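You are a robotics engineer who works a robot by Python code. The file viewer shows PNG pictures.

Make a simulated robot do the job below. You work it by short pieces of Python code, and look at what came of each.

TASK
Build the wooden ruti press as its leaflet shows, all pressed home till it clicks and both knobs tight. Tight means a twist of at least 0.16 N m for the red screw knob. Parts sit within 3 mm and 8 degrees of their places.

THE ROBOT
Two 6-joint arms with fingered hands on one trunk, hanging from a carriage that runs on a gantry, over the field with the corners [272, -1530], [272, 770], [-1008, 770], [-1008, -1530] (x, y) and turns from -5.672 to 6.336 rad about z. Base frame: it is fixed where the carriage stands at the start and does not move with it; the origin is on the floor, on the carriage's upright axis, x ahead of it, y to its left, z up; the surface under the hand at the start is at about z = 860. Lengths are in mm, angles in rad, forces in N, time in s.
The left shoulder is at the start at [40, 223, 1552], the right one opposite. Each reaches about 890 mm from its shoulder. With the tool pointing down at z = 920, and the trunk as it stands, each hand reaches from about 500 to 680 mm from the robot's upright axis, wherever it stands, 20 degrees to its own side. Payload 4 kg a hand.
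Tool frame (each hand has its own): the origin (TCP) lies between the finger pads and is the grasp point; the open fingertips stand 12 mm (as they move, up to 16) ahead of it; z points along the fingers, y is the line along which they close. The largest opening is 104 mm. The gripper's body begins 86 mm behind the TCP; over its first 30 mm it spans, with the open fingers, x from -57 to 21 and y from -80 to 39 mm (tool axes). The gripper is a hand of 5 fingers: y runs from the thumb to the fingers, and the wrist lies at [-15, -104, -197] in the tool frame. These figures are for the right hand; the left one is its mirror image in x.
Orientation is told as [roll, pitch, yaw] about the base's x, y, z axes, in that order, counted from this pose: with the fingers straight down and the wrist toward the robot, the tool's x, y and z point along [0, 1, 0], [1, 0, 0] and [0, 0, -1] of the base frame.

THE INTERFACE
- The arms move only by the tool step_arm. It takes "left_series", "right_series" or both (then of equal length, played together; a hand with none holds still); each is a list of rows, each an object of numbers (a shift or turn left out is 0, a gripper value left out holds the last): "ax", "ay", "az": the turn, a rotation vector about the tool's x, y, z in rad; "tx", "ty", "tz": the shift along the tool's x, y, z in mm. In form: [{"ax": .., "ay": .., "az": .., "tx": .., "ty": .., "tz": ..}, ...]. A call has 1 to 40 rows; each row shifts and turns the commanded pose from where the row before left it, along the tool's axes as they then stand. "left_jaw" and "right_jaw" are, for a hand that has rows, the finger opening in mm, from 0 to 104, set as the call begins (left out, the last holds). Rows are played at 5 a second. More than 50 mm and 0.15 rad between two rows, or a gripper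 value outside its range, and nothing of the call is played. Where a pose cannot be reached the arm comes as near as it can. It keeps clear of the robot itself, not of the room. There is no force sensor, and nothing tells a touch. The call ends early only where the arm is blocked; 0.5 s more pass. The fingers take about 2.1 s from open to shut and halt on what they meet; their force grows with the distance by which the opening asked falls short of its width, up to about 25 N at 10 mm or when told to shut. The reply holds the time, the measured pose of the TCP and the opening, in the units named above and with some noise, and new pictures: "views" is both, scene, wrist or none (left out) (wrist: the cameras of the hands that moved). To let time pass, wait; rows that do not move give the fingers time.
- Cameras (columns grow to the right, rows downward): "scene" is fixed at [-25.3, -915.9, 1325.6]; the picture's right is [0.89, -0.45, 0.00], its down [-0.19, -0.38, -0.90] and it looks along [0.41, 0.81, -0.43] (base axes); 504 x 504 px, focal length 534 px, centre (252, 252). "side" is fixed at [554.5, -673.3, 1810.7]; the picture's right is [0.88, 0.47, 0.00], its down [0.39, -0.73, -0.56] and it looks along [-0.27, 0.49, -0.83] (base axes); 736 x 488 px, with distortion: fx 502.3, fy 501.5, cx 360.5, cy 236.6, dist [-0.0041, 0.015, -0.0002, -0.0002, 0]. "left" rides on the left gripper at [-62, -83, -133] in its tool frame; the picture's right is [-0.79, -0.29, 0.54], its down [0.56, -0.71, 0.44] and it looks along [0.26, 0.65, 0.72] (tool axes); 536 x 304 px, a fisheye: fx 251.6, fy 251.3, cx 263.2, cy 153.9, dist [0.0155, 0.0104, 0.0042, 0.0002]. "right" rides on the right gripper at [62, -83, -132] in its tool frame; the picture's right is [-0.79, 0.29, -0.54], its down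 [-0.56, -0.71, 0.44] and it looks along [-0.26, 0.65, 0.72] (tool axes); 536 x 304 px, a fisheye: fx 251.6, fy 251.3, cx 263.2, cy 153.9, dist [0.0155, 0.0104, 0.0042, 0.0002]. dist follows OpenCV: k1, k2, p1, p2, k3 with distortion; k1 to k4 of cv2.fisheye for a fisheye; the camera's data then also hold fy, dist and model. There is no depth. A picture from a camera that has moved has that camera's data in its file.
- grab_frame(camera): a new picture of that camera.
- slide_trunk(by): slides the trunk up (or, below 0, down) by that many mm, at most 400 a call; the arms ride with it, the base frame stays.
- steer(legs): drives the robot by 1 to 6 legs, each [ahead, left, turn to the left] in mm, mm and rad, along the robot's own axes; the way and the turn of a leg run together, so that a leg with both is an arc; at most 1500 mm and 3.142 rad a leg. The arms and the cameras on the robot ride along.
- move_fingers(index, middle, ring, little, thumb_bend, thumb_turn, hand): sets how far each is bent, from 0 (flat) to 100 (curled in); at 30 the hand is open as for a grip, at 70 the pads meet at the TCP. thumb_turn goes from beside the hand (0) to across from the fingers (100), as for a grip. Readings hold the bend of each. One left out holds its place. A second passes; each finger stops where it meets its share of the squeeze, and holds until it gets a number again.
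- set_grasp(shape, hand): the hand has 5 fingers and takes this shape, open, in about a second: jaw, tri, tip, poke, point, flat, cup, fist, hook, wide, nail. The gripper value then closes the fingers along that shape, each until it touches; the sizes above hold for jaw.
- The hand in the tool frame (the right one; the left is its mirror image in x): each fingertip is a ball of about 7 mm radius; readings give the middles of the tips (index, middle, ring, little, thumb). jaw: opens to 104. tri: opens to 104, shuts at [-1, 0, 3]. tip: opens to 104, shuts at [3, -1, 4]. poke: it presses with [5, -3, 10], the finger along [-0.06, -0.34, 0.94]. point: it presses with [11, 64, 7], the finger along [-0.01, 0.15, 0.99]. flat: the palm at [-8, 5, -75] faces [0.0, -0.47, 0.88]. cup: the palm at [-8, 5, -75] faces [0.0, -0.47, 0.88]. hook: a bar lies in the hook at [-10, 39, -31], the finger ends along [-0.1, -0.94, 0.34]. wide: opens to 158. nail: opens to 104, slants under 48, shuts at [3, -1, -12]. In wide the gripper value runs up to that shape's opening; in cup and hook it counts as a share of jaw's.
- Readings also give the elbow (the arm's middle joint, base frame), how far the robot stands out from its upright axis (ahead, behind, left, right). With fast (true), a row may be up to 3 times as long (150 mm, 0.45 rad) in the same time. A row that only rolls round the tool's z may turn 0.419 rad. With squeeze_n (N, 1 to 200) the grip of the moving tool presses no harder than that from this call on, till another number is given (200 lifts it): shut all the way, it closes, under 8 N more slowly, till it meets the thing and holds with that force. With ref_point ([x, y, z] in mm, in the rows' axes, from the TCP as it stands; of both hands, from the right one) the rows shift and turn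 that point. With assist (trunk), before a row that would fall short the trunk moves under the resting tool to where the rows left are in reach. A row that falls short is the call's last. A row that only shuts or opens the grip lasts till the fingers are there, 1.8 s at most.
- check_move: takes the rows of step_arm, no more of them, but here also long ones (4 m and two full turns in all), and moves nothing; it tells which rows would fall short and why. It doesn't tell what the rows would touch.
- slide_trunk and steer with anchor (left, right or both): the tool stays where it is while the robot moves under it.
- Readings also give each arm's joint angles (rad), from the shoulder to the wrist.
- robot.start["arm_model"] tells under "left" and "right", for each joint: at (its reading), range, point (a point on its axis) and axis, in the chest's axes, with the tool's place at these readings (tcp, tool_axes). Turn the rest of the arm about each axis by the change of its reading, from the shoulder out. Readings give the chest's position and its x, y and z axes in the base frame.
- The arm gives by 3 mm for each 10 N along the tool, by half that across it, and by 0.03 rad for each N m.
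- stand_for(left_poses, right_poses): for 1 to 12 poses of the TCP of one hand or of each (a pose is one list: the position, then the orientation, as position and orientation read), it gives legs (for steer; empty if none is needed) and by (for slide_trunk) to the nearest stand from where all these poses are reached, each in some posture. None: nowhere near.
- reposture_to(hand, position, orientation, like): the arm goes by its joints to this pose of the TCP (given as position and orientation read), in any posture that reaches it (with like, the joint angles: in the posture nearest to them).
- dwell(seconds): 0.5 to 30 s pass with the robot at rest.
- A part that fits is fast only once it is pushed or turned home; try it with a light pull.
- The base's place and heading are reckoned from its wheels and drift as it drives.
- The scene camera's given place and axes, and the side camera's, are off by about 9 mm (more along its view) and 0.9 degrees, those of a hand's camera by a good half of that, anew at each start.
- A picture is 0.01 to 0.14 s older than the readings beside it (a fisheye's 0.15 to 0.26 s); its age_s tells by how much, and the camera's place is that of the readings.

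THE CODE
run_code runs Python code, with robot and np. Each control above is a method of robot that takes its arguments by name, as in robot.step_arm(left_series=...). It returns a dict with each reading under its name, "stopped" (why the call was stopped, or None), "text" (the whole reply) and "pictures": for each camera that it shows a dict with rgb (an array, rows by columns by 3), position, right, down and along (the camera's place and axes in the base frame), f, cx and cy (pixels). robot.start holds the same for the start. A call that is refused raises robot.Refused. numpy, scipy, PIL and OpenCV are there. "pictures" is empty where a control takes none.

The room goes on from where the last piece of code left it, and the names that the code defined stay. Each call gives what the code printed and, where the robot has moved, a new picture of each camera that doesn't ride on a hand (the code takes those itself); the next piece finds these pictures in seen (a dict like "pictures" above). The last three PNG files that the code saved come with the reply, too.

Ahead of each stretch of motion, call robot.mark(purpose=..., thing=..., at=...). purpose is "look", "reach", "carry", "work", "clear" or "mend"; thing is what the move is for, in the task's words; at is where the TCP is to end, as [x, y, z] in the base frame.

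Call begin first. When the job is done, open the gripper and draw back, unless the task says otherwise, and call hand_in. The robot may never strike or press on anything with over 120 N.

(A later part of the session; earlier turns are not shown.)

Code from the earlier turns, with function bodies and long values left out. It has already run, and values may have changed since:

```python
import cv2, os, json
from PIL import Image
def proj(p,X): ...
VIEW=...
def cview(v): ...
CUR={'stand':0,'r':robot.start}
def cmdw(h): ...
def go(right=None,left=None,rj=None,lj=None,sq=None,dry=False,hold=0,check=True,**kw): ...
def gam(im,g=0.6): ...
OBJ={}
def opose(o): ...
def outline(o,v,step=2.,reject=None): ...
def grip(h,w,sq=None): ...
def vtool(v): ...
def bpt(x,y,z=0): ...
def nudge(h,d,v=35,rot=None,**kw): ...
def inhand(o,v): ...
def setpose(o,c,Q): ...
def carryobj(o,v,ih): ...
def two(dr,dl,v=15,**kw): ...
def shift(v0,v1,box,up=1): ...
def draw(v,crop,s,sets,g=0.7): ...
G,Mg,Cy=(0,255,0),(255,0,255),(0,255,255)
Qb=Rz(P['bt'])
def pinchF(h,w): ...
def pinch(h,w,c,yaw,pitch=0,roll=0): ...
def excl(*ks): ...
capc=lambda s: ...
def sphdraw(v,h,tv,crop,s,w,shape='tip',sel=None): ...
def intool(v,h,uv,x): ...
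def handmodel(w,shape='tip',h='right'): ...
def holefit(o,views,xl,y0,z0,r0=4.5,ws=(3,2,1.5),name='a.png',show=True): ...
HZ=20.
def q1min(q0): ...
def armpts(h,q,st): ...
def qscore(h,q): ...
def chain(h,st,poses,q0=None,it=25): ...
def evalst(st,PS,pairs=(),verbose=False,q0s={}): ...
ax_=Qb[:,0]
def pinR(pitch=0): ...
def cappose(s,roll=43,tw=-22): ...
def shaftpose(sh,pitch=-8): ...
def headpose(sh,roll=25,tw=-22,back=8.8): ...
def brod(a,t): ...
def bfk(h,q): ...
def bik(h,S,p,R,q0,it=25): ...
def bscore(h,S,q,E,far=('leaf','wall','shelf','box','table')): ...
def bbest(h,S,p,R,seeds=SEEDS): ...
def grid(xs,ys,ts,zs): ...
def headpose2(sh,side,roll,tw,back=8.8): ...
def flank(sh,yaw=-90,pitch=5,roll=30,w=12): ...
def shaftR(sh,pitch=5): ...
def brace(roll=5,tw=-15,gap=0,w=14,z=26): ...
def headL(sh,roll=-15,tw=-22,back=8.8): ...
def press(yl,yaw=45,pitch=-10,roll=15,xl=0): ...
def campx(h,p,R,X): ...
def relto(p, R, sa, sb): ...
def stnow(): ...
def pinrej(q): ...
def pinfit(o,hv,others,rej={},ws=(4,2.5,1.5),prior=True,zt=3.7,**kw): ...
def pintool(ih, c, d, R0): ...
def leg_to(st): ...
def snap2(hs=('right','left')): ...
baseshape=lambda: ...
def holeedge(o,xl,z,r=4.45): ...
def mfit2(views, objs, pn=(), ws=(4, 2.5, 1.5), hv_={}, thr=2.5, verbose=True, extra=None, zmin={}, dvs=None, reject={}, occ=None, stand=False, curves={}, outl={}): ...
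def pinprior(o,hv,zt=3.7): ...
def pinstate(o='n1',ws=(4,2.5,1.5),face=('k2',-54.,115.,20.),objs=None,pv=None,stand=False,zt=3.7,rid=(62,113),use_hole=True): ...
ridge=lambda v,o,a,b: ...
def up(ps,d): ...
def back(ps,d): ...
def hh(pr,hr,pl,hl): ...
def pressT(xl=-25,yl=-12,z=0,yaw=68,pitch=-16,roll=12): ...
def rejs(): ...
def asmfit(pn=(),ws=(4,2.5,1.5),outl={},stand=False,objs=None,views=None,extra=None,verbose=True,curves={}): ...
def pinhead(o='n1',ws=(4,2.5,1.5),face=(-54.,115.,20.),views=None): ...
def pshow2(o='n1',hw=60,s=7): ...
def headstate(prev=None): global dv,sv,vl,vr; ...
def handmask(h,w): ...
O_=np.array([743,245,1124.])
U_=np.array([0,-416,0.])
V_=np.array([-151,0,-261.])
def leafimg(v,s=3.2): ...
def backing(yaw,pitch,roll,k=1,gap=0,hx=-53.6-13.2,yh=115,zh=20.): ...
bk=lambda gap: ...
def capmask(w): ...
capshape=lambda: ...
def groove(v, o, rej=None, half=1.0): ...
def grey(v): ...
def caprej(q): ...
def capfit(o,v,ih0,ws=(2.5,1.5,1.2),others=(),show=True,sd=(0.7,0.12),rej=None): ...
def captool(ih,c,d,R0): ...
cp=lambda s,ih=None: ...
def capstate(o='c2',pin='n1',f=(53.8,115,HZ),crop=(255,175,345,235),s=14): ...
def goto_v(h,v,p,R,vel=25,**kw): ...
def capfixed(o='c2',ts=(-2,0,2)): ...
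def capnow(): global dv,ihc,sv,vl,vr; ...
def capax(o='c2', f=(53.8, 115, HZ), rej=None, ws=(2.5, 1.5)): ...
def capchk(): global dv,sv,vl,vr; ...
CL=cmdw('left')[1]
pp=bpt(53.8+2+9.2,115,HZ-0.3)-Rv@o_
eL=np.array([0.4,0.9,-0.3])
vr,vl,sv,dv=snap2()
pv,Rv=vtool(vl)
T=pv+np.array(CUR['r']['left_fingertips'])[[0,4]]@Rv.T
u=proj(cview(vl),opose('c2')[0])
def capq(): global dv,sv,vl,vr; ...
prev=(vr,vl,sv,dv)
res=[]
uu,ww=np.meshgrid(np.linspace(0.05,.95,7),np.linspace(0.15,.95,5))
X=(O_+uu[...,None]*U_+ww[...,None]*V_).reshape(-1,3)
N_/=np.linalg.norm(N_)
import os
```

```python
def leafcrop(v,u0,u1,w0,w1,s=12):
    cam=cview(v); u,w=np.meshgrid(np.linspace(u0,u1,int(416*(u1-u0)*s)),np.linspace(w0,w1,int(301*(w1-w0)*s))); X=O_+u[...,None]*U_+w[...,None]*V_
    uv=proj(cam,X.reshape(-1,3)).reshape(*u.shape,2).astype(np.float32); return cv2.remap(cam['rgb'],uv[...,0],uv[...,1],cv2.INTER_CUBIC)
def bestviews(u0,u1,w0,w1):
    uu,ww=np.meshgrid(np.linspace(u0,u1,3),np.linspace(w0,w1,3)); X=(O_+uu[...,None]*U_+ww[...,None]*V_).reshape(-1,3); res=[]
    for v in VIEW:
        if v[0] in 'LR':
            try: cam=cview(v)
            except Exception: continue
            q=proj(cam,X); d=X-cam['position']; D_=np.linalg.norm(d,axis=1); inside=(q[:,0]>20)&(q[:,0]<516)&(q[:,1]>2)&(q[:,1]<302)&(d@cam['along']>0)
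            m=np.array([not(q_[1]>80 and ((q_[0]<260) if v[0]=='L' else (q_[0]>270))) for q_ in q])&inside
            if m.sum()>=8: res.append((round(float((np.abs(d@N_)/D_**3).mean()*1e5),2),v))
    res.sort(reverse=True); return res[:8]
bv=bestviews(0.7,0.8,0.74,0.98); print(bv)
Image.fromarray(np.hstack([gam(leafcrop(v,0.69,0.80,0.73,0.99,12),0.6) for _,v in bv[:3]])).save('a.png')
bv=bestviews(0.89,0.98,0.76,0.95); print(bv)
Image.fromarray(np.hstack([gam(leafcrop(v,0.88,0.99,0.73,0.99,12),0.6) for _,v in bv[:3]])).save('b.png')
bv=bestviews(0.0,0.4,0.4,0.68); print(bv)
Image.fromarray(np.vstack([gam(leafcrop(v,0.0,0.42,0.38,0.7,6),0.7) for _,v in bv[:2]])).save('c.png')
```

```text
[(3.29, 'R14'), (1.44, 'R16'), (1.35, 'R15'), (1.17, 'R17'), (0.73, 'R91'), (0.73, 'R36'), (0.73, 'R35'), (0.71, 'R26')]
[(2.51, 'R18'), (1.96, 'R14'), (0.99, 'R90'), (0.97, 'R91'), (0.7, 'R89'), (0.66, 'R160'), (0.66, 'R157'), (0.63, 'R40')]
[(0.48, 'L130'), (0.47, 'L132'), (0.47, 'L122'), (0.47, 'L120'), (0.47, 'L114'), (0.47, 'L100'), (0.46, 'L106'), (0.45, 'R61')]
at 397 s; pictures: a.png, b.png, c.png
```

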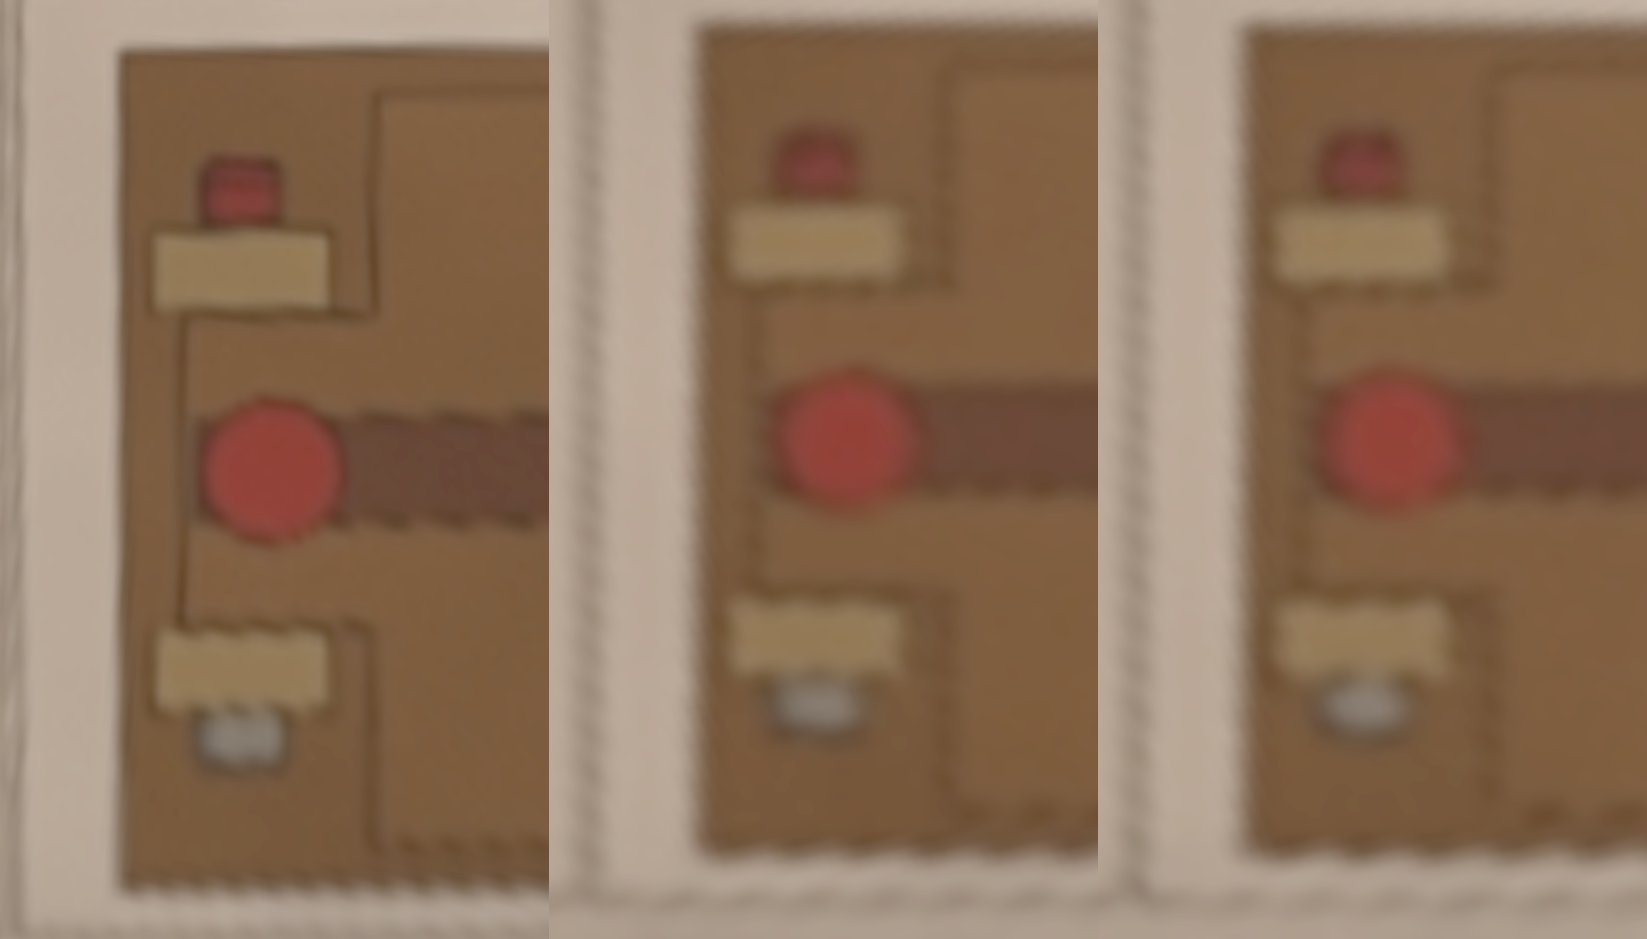

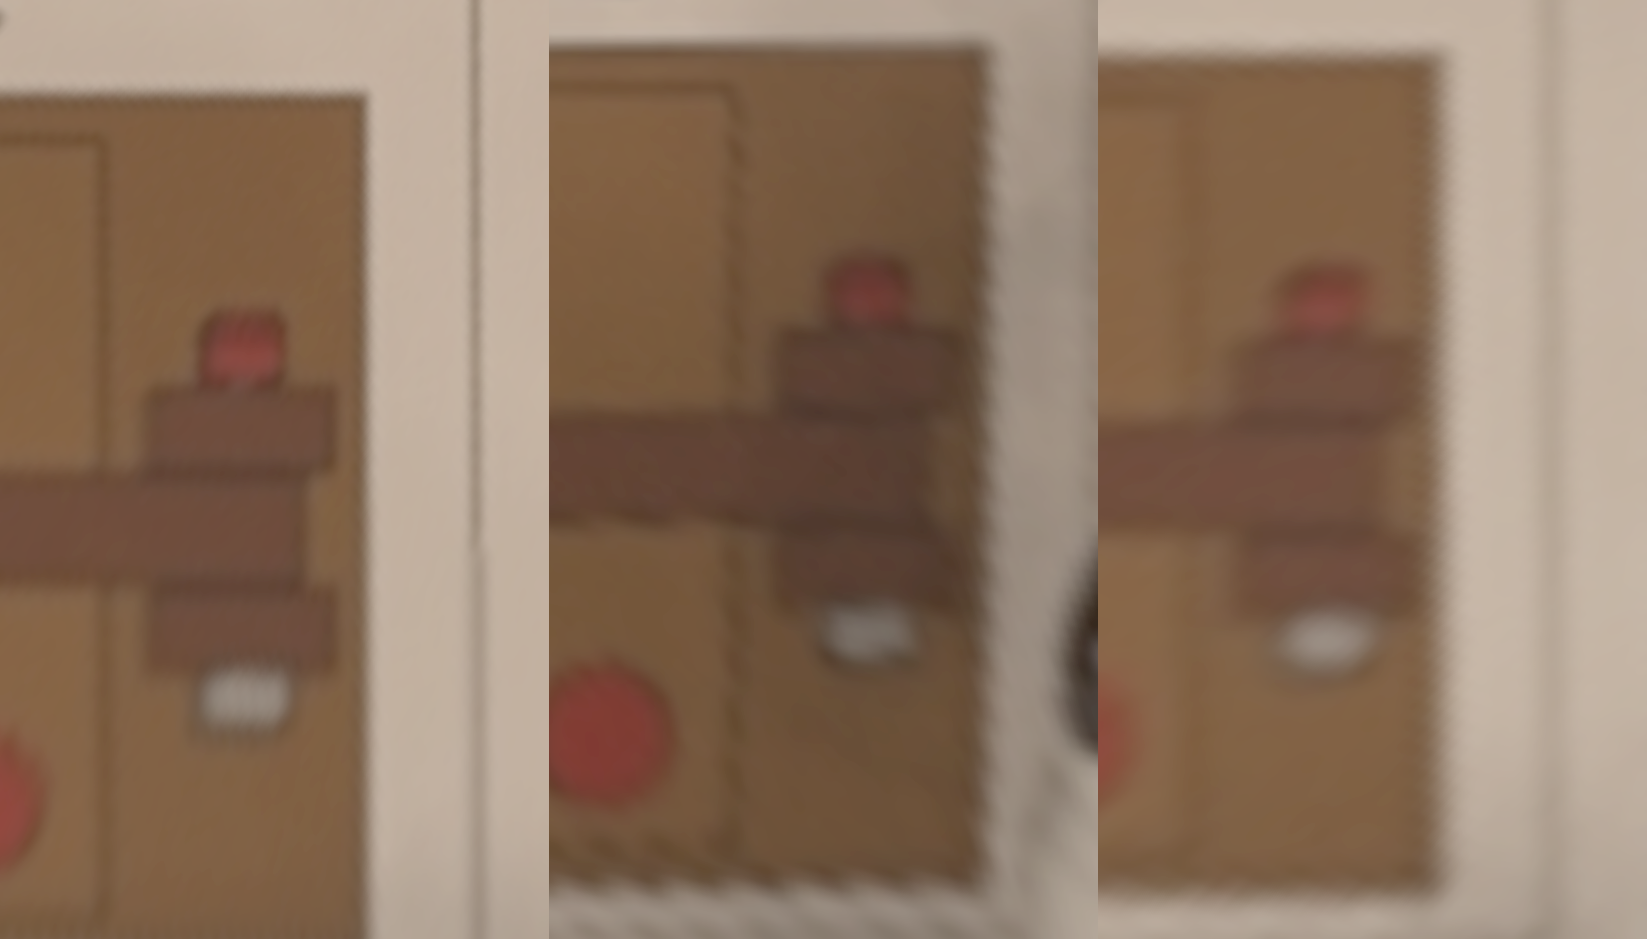

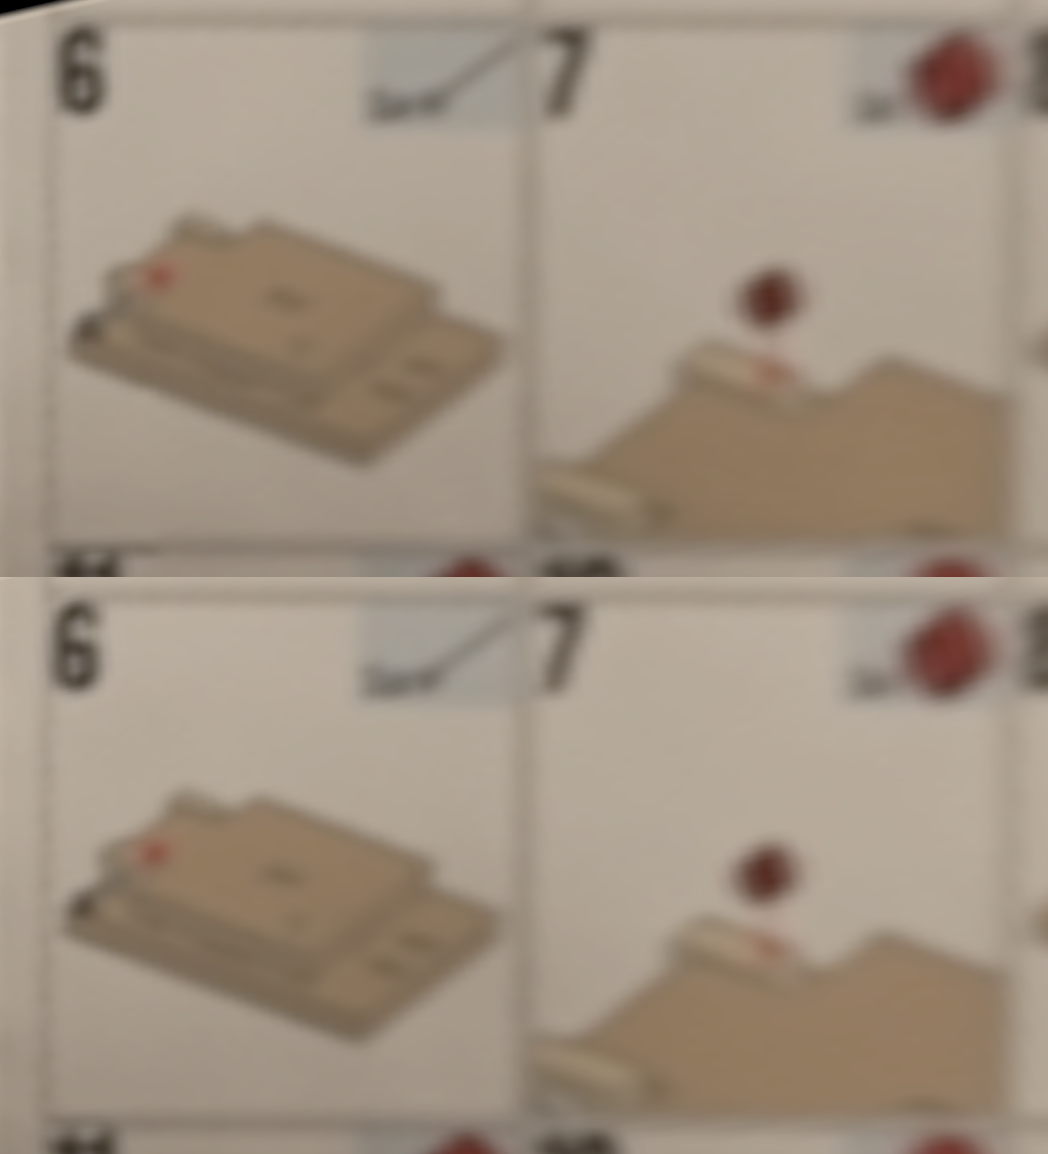

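```python
setpose('c2',bpt(53.8+7.6,115,HZ-0.5),opose('c2')[1]); ihc=inhand('c2',vl); ihc=capfit('c2',vl,ihc); capstate()
print(OBJ['k1'][0]()[0].min(0),OBJ['k1'][0]()[0].max(0),[ (V.min(0).round(1),V.max(0).round(1)) for V in OBJ['L'][0]()])
print(CUR['r']['left_fingertips'],CUR['r']['right_fingertips'])
print('right tips',((vtool(vr)[0]+np.array(CUR['r']['right_fingertips'])[[0,1,4]]@vtool(vr)[1].T-bpt(0,0,0))@Qb).round(1).tolist())
```

```text
cap centre in tool [-1.36 -0.35  2.84] axis [ 0.74   0.304 -0.6  ] turn deg [ 4.1 -0.2] sd [0.25 0.54 0.43] [1.5 1.3]
cap mouth [ 7.16  0.65 -0.9 ] axis [ 0.997 -0.072  0.005]
pin tip [10.6  0.  -0.3]
[ -8.8   -20.049   0.   ] [ 8.8   20.049 36.   ] [(array([-85.3, -85.2, -24. ]), array([85.3, 85.2,  0. ])), (array([-35.6,  85.2, -24. ]), array([ 35.6, 127.7,   0. ])), (array([ -6.4, -15.3,  -0. ]), array([ 6.4, 15.3,  0. ]))]
[[-6.6, 11.5, 4.3], [10.4, -3.4, -58.9], [27.3, -5.3, -66.3], [42.9, -8.3, -70.4], [0.7, -12.6, 2.7]] [[5.9, 5.1, 4.3], [-10.1, -0.1, 2.1], [-26.8, -3.8, -66.2], [-43.4, -7.0, -69.8], [0.0, 0.2, 1.4]]
right tips [[-82.6, 126.0, 17.9], [-71.8, 113.5, 21.5], [-80.3, 118.2, 18.9]]
at 397 s; pictures: c.png, b.png
```

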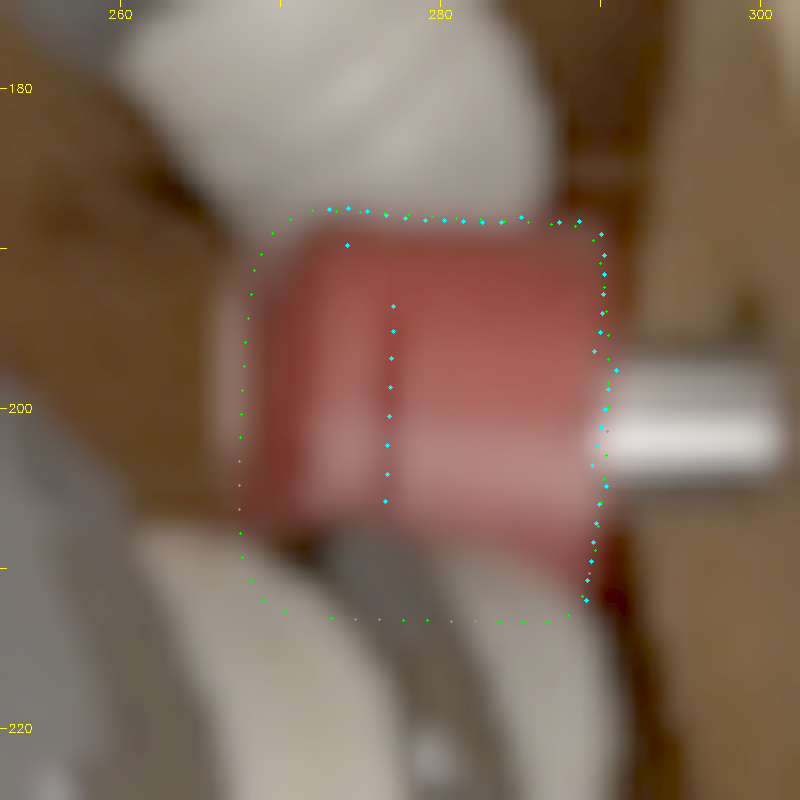

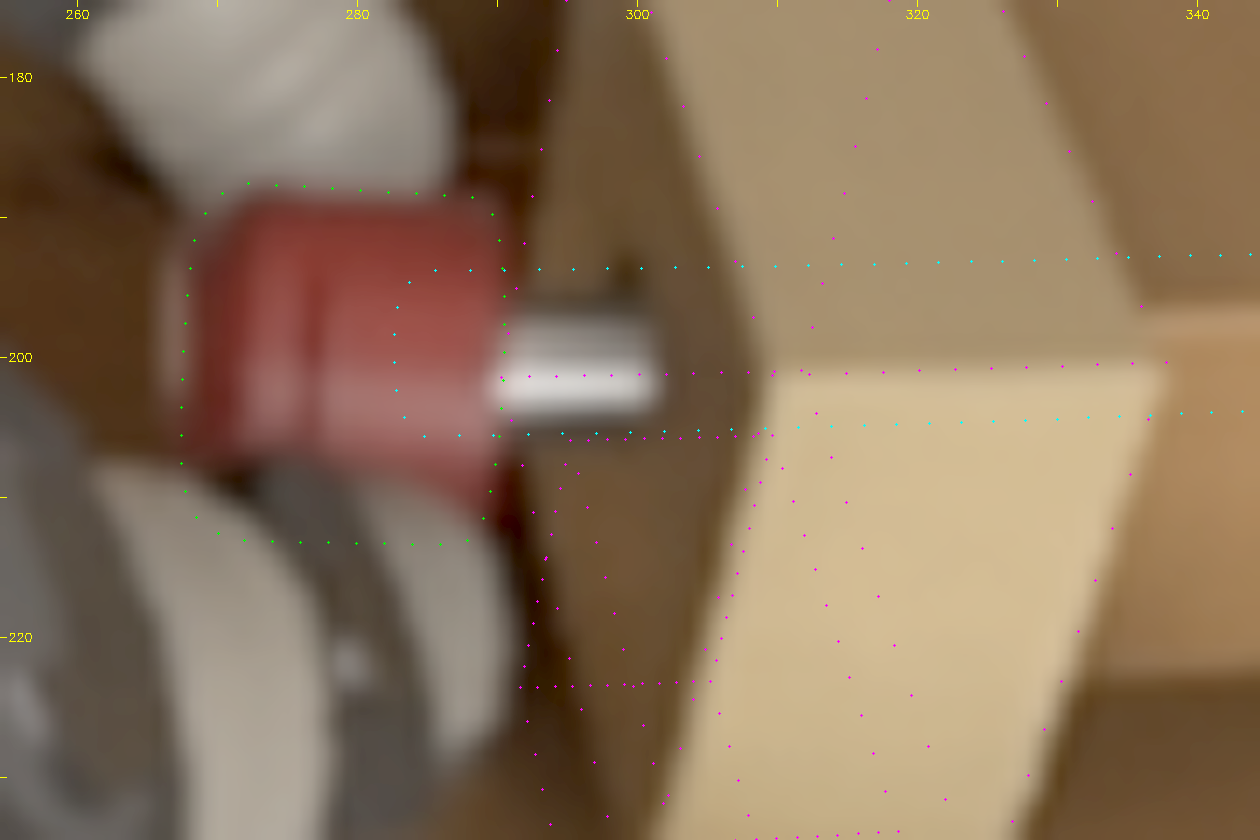

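```python
cL,CL=cmdw('left'); cR,CR=cmdw('right'); nR=cR.copy(); prev=(vr,vl,sv,dv); c7=cL.copy()   # c7: mouth 7.2 from the cheek, on the axis
robot.mark(purpose='mend',thing='long pin',at=[float(x) for x in cL+Qb@[0,4,5]])
go(left=[(cL+Qb@[7.5,0,0],CL,20,1.5),(cL+Qb@[7.5,4.2,5.3],CL,20,1.5),(cL+Qb@[-1.5,4.2,5.3],CL,12)],right=[(cR-11*ax_,CR,25)],hold=1)
def st7():
    global vr,vl,sv,dv,ihc
    vr,vl,sv,dv=snap2(); asmfit(verbose=False); carryobj('c2',vl,ihc)
    pv,Rv=vtool(vl); T=pv+np.array(CUR['r']['left_fingertips'])[[0,4]]@Rv.T; print('tips',((T-bpt(53.8,115,HZ))@Qb).round(1).tolist(),'errL',(pv-cmdw('left')[0]).round(1),'errR',(vtool(vr)[0]-cmdw('right')[0]).round(1))
    ih=capfit('c2',vl,ihc,show=False); capstate(crop=(255,175,345,245)); ims=[]
    for v in (prev[3],dv,prev[2],sv):
        u=proj(cview(v),bpt(-64,115,20)); cr=(int(u[0])-14,int(u[1])-12,int(u[0])+14,int(u[1])+12); ims.append(draw(v,cr,15,[(outline('n1',v,step=1.5)()[0],Cy)],g=0.6))
    Image.fromarray(np.hstack(ims)).save('a.png'); print('scene shift',shift(prev[2],sv,(215,240,300,268)),'side',shift(prev[3],dv,(385,235,480,285))); return ih
ih2=st7()
```

```text
r t=398.7 pos [317.1 144.6 906.1] err [ 1.4  0.2 -0.6] roterr [-0.03  0.16 -0.16] w 0.0 chest 1579
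l t=398.7 pos [483.2 152.9 914.6] err [2.  1.2 1.3] roterr [0.13 0.05 0.15] w 11.4 chest 1579
tips [[14.8, -6.3, 9.9], [15.2, 18.0, -0.0]] errL [ 1.9  1.2 -0.4] errR [ 2.9  3.1 -0.2]
cap centre in tool [-1.64 -0.57  3.45] axis [ 0.728  0.286 -0.623] turn deg [-1.4 -1.1] sd [0.25 0.55 0.43] [1.5 1.4]
cap mouth [7.4  5.78 3.99] axis [ 0.999 -0.046  0.027]
pin tip [10.6  0.  -0.3]
scene shift [0.03 0.03 0.98 0.39] side [ 0.02 -0.    0.98  0.52]
at 399 s; pictures: scene, side, b.png, a.png
```

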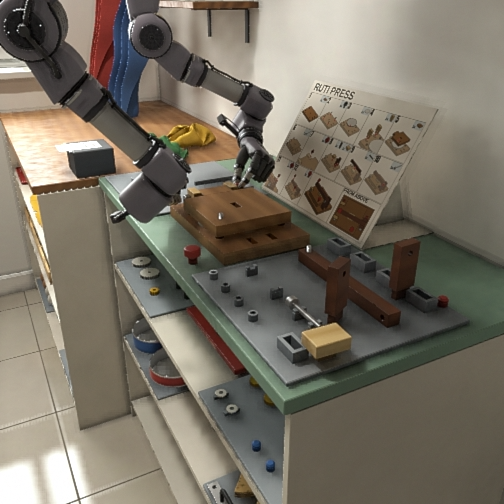

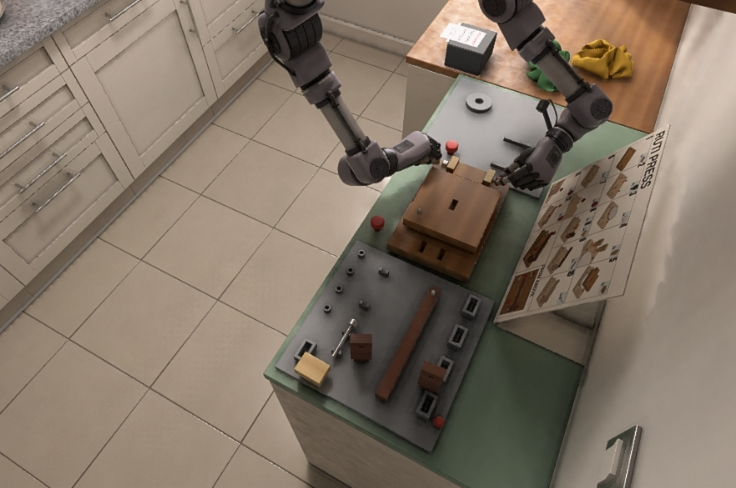

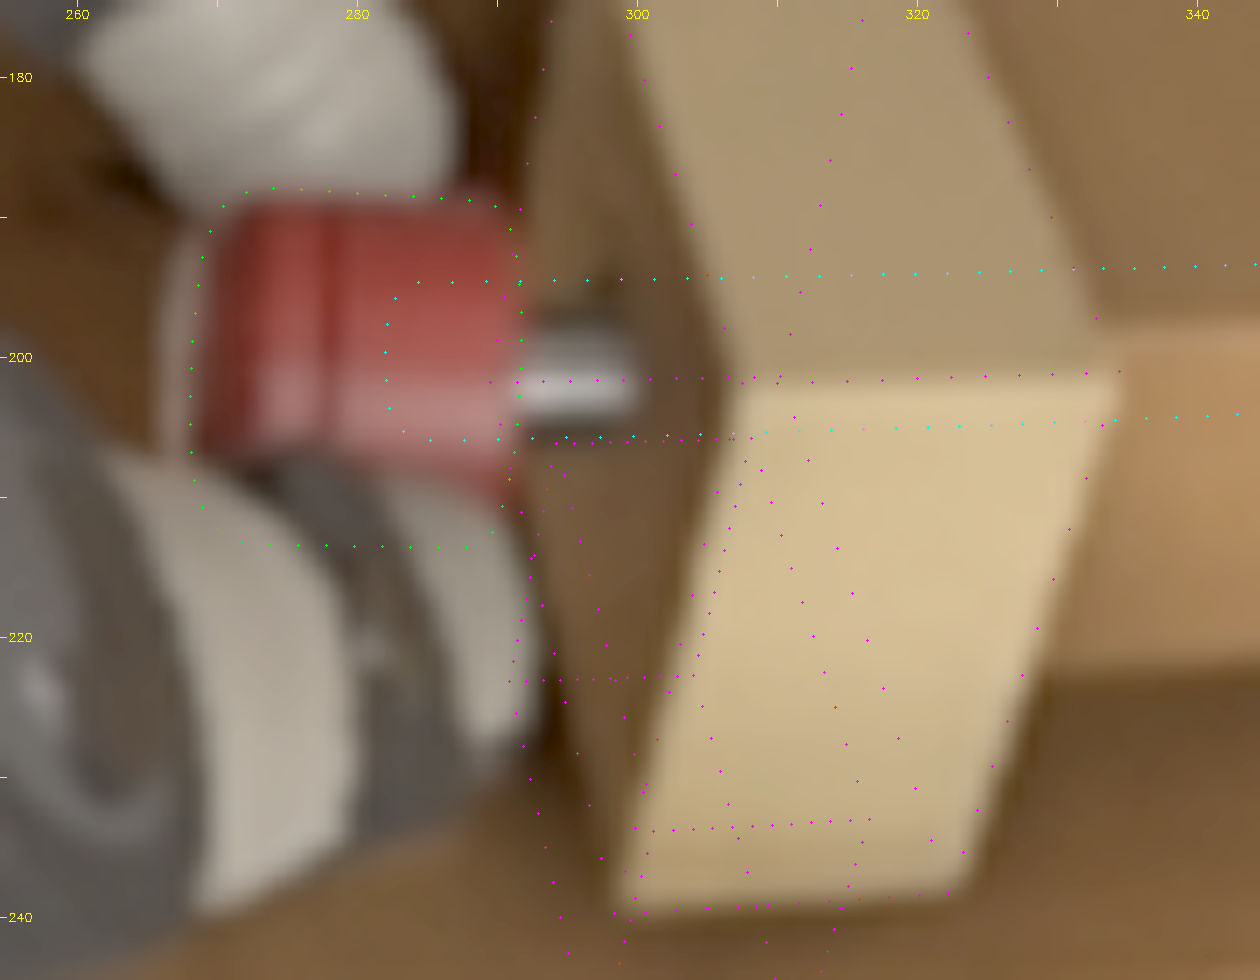

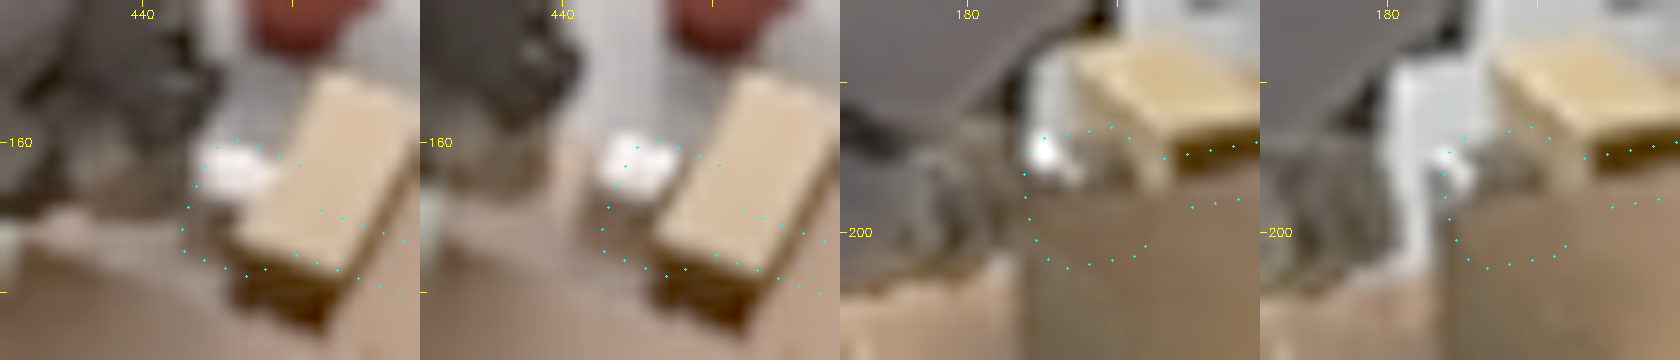

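```python
ihc=ih2
cL,CL=cmdw('left')
robot.mark(purpose='mend',thing='long pin',at=[float(x) for x in nR+1.5*ax_])
go(left=[(cL+Qb@[-6.3,0,0],CL,15,1),(cL+Qb@[-6.0,3.4,7.2],CL,20)])
go(left=[(cL+Qb@[-7.5,3.4,7.2],CL,4)],right=[(nR+1.5*ax_,CR,20)])
ih2=st7()
```

```text
l t=400.1 pos [476.8 156.4 920.2] err [ 1.7  1.4 -0.3] roterr [0.13 0.05 0.15] w 11.3 chest 1579
r t=401.4 pos [326.7 146.5 907.6] err [-1.5  1.9  0.9] roterr [-0.02  0.21 -0.19] w 0.0 chest 1579
l t=401.4 pos [476.4 156.4 920.8] err [2.8 1.4 0.3] roterr [0.13 0.05 0.15] w 11.4 chest 1579
tips [[7.9, -4.0, 15.6], [8.1, 20.1, 6.0]] errL [ 1.6  0.1 -0.7] errR [ 1.4  3.6 -0.3]
cap centre in tool [-1.83 -1.52  4.02] axis [ 0.851  0.214 -0.48 ] turn deg [-1.1 11.6] sd [0.26 0.54 0.48] [2.  1.6]
cap mouth [-1.05  8.59 12.14] axis [ 0.984 -0.024 -0.174]
pin tip [10.6  0.  -0.3]
scene shift [ 0.04  0.02  1.   -0.23] side [ 0.03  0.    1.01 -0.47]
at 402 s; pictures: scene, side, b.png, a.png
```

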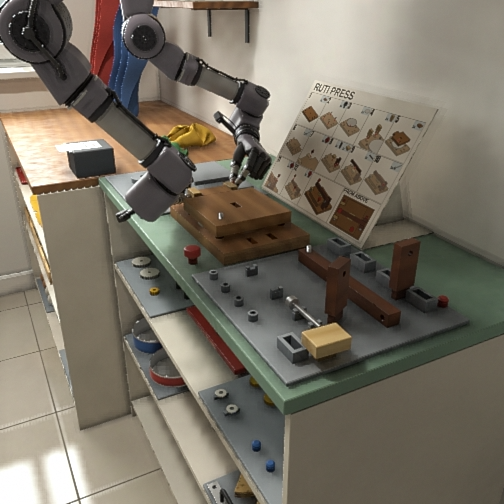

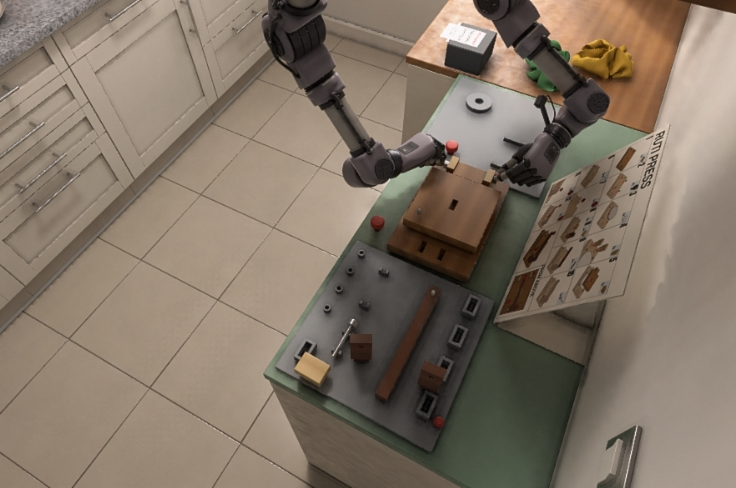

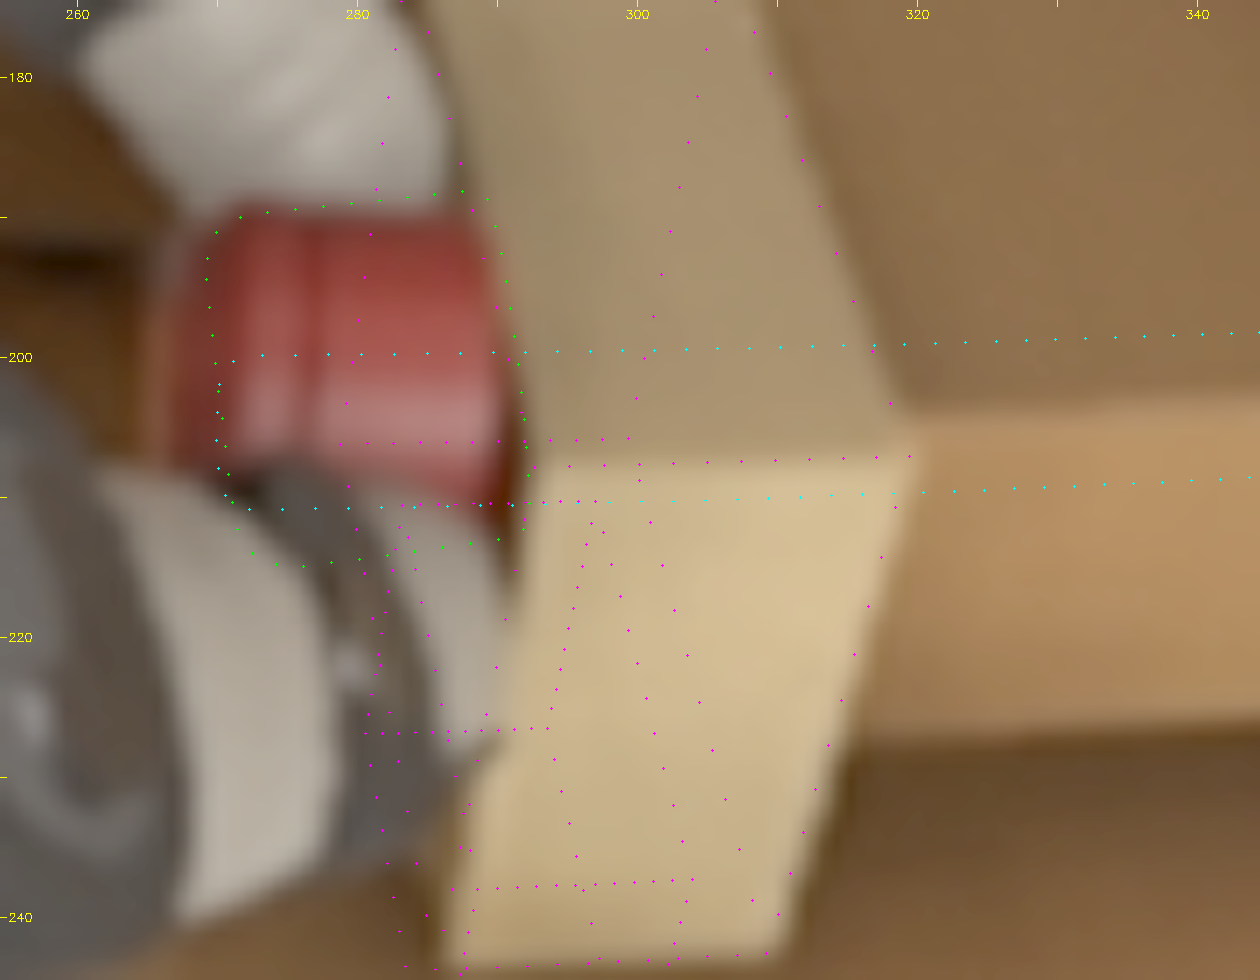

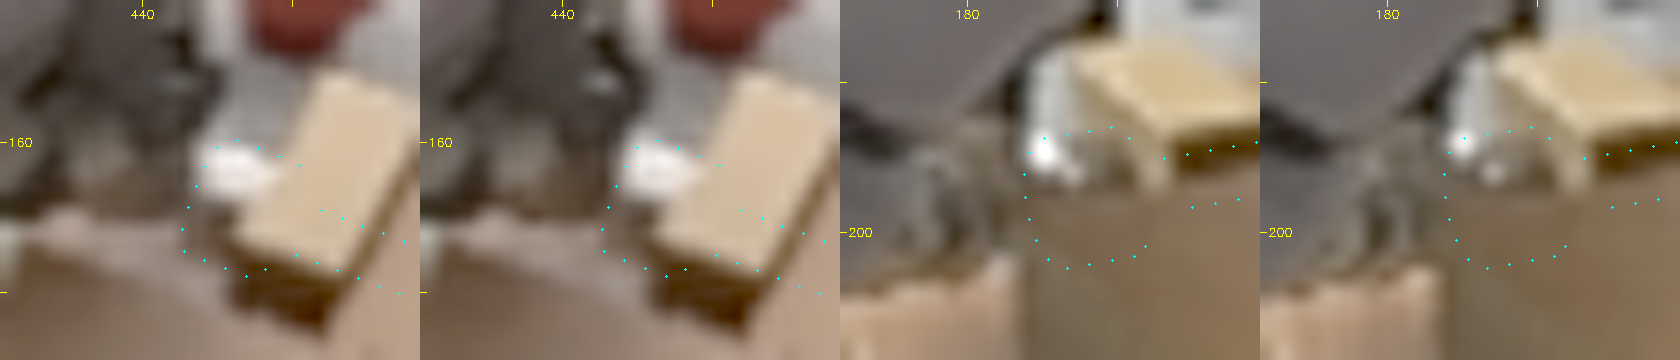

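```python
prev=(vr,vl,sv,dv)
two(11*ax_,-9.5*ax_,v=14,hold=1)
_=st7(); print(CUR['r']['left_fingertips'],CUR['r']['right_fingertips'])
```

```text
r t=402.8 pos [327.  146.4 907.8] err [-12.2   1.7   1.1] roterr [0.2  0.66 0.32] w 0.0 chest 1579
l t=402.8 pos [475.9 156.8 921.3] err [11.8  1.9  0.8] roterr [ 0.33 -0.7   0.75] w 11.4 chest 1579
tips [[7.3, -4.4, 17.3], [8.7, 19.8, 6.7]] errL [10.6  0.7 -0.3] errR [-9.3  3.4 -0.1]
cap centre in tool [-2.17 -1.    3.92] axis [ 0.847  0.28  -0.452] turn deg [ 3.1 11.6] sd [0.25 0.56 0.47] [1.9 1.5]
cap mouth [-1.53  9.06 12.82] axis [ 0.983 -0.085 -0.162]
pin tip [10.6  0.  -0.3]
scene shift [0.04 0.01 0.99 1.01] side [0.04 0.04 1.   0.46]
[[-6.2, 12.4, 4.0], [10.4, -3.4, -58.9], [27.3, -5.3, -66.3], [42.9, -8.3, -70.4], [2.3, -12.5, 2.3]] [[5.9, 5.1, 4.3], [-10.1, -0.1, 2.1], [-26.8, -3.8, -66.2], [-43.4, -7.0, -69.8], [0.0, 0.2, 1.4]]
at 403 s; pictures: scene, side, b.png, a.png
```

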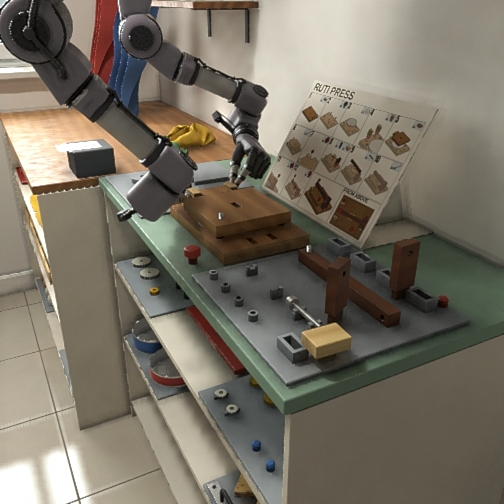

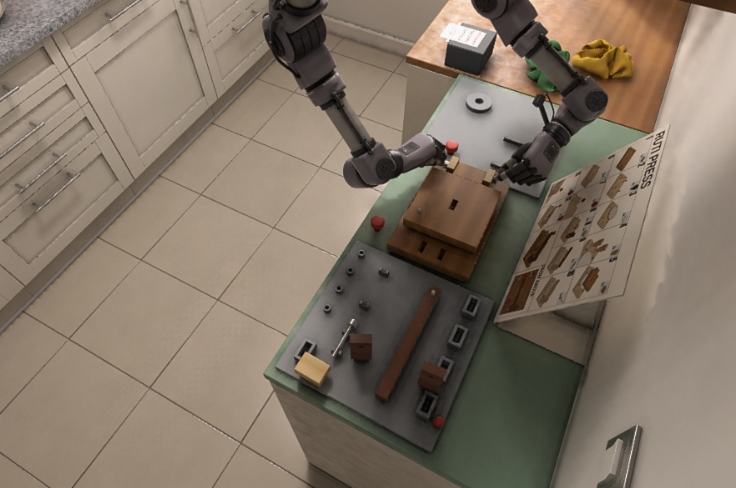

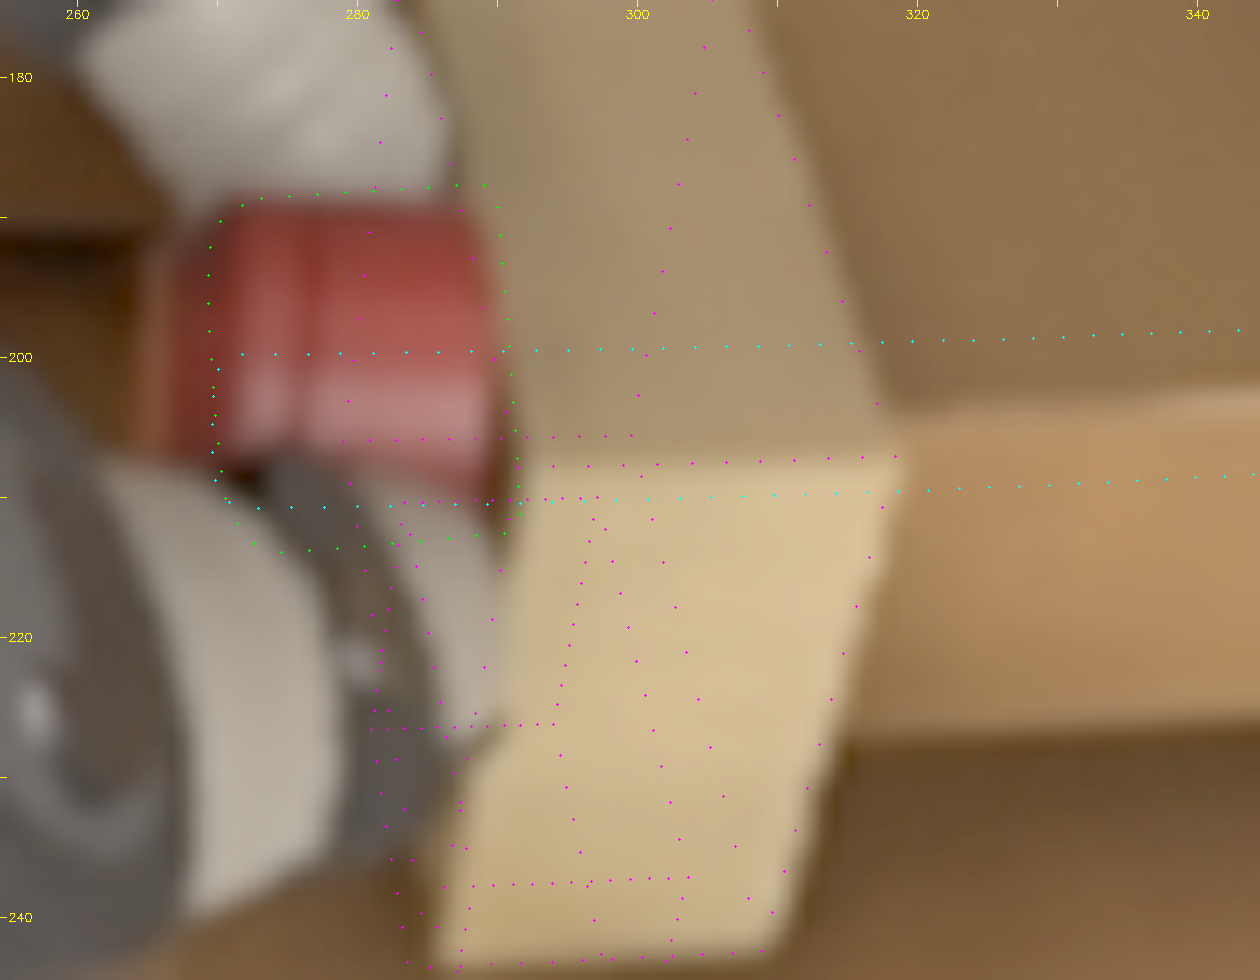

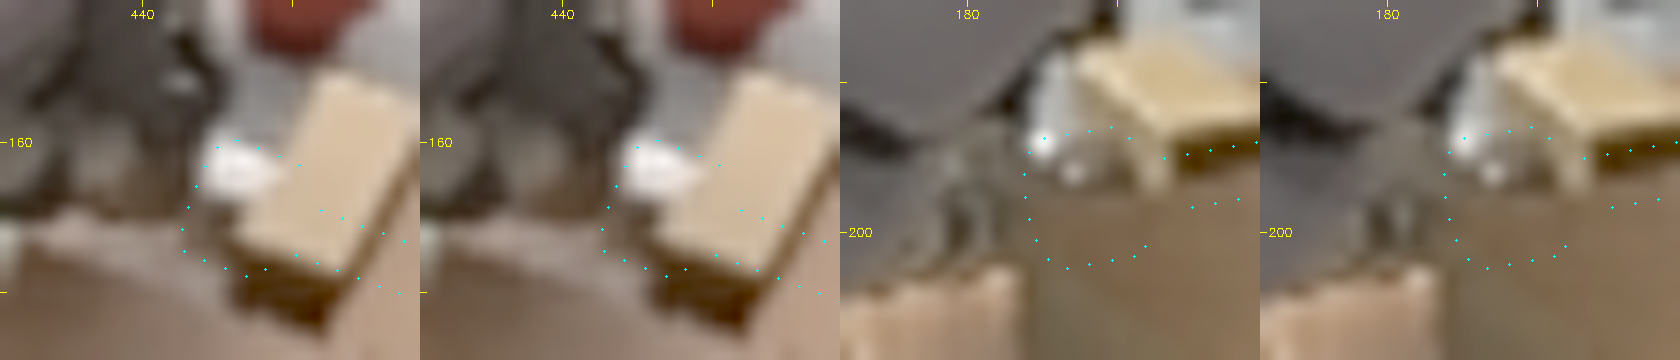

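```python
two(-11*ax_,9.5*ax_,v=30)
cR,CR=cmdw('right')
go(left=[(c7+Qb@[7.0,7.6,12.5],CL,30,1.5),(c7+Qb@[7.0,4.2,5.3],CL,20,1.5)],right=[(cR-6.5*ax_,CR,15)])
_=st7(); Image.open('b.png').save('c.png'); prev=(vr,vl,sv,dv)
go(left=[(c7+Qb@[-1.0,4.2,5.3],CL,10)],hold=1)
_=st7()
```

```text
r t=403.7 pos [326.5 145.1 907.6] err [-1.7  0.5  0.9] roterr [-0.1   0.13 -0.14] w 0.0 chest 1579
l t=403.7 pos [476.3 156.6 920.3] err [ 2.7  1.6 -0.2] roterr [0.13 0.05 0.27] w 11.2 chest 1579
r t=405.0 pos [322.2 144.2 908.2] err [ 0.5 -0.3  1.5] roterr [-0.1   0.13 -0.26] w 0.0 chest 1579
l t=405.0 pos [491.4 153.6 913.7] err [1.7 1.8 0.4] roterr [ 0.13  0.05 -0.02] w 11.2 chest 1579
tips [[23.2, -4.6, 11.2], [24.5, 17.6, 1.2]] errL [0.9 1.8 1.4] errR [ 3.   2.  -0.2]
cap centre in tool [-0.54 -0.38  3.28] axis [ 0.709  0.381 -0.594] turn deg [ 5.7 -0.9] sd [0.24 0.55 0.44] [1.4 1.4]
cap mouth [15.94  7.1   5.06] axis [ 0.989 -0.145  0.039]
pin tip [10.6  0.  -0.3]
scene shift [0.05 0.05 0.97 1.4 ] side [0.02 0.01 0.98 0.36]
l t=406.4 pos [482.5 153.5 914.3] err [0.8 1.8 1. ] roterr [0.13 0.05 0.15] w 11.2 chest 1579
tips [[16.2, -5.6, 9.8], [17.5, 16.6, -0.2]] errL [ 1.9  0.8 -0.1] errR [2.9 2.  0.7]
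cap centre in tool [-0.34 -0.31  3.08] axis [ 0.693  0.351 -0.63 ] turn deg [ 3.4 -2.6] sd [0.26 0.55 0.43] [1.5 1.5]
cap mouth [9.24 5.78 3.38] axis [ 0.992 -0.104  0.07 ]
pin tip [10.6  0.  -0.3]
scene shift [ 0.02  0.01  1.01 -0.13] side [0.04 0.03 0.99 0.49]
at 406 s; pictures: scene, side, c.png, b.png, a.png
```

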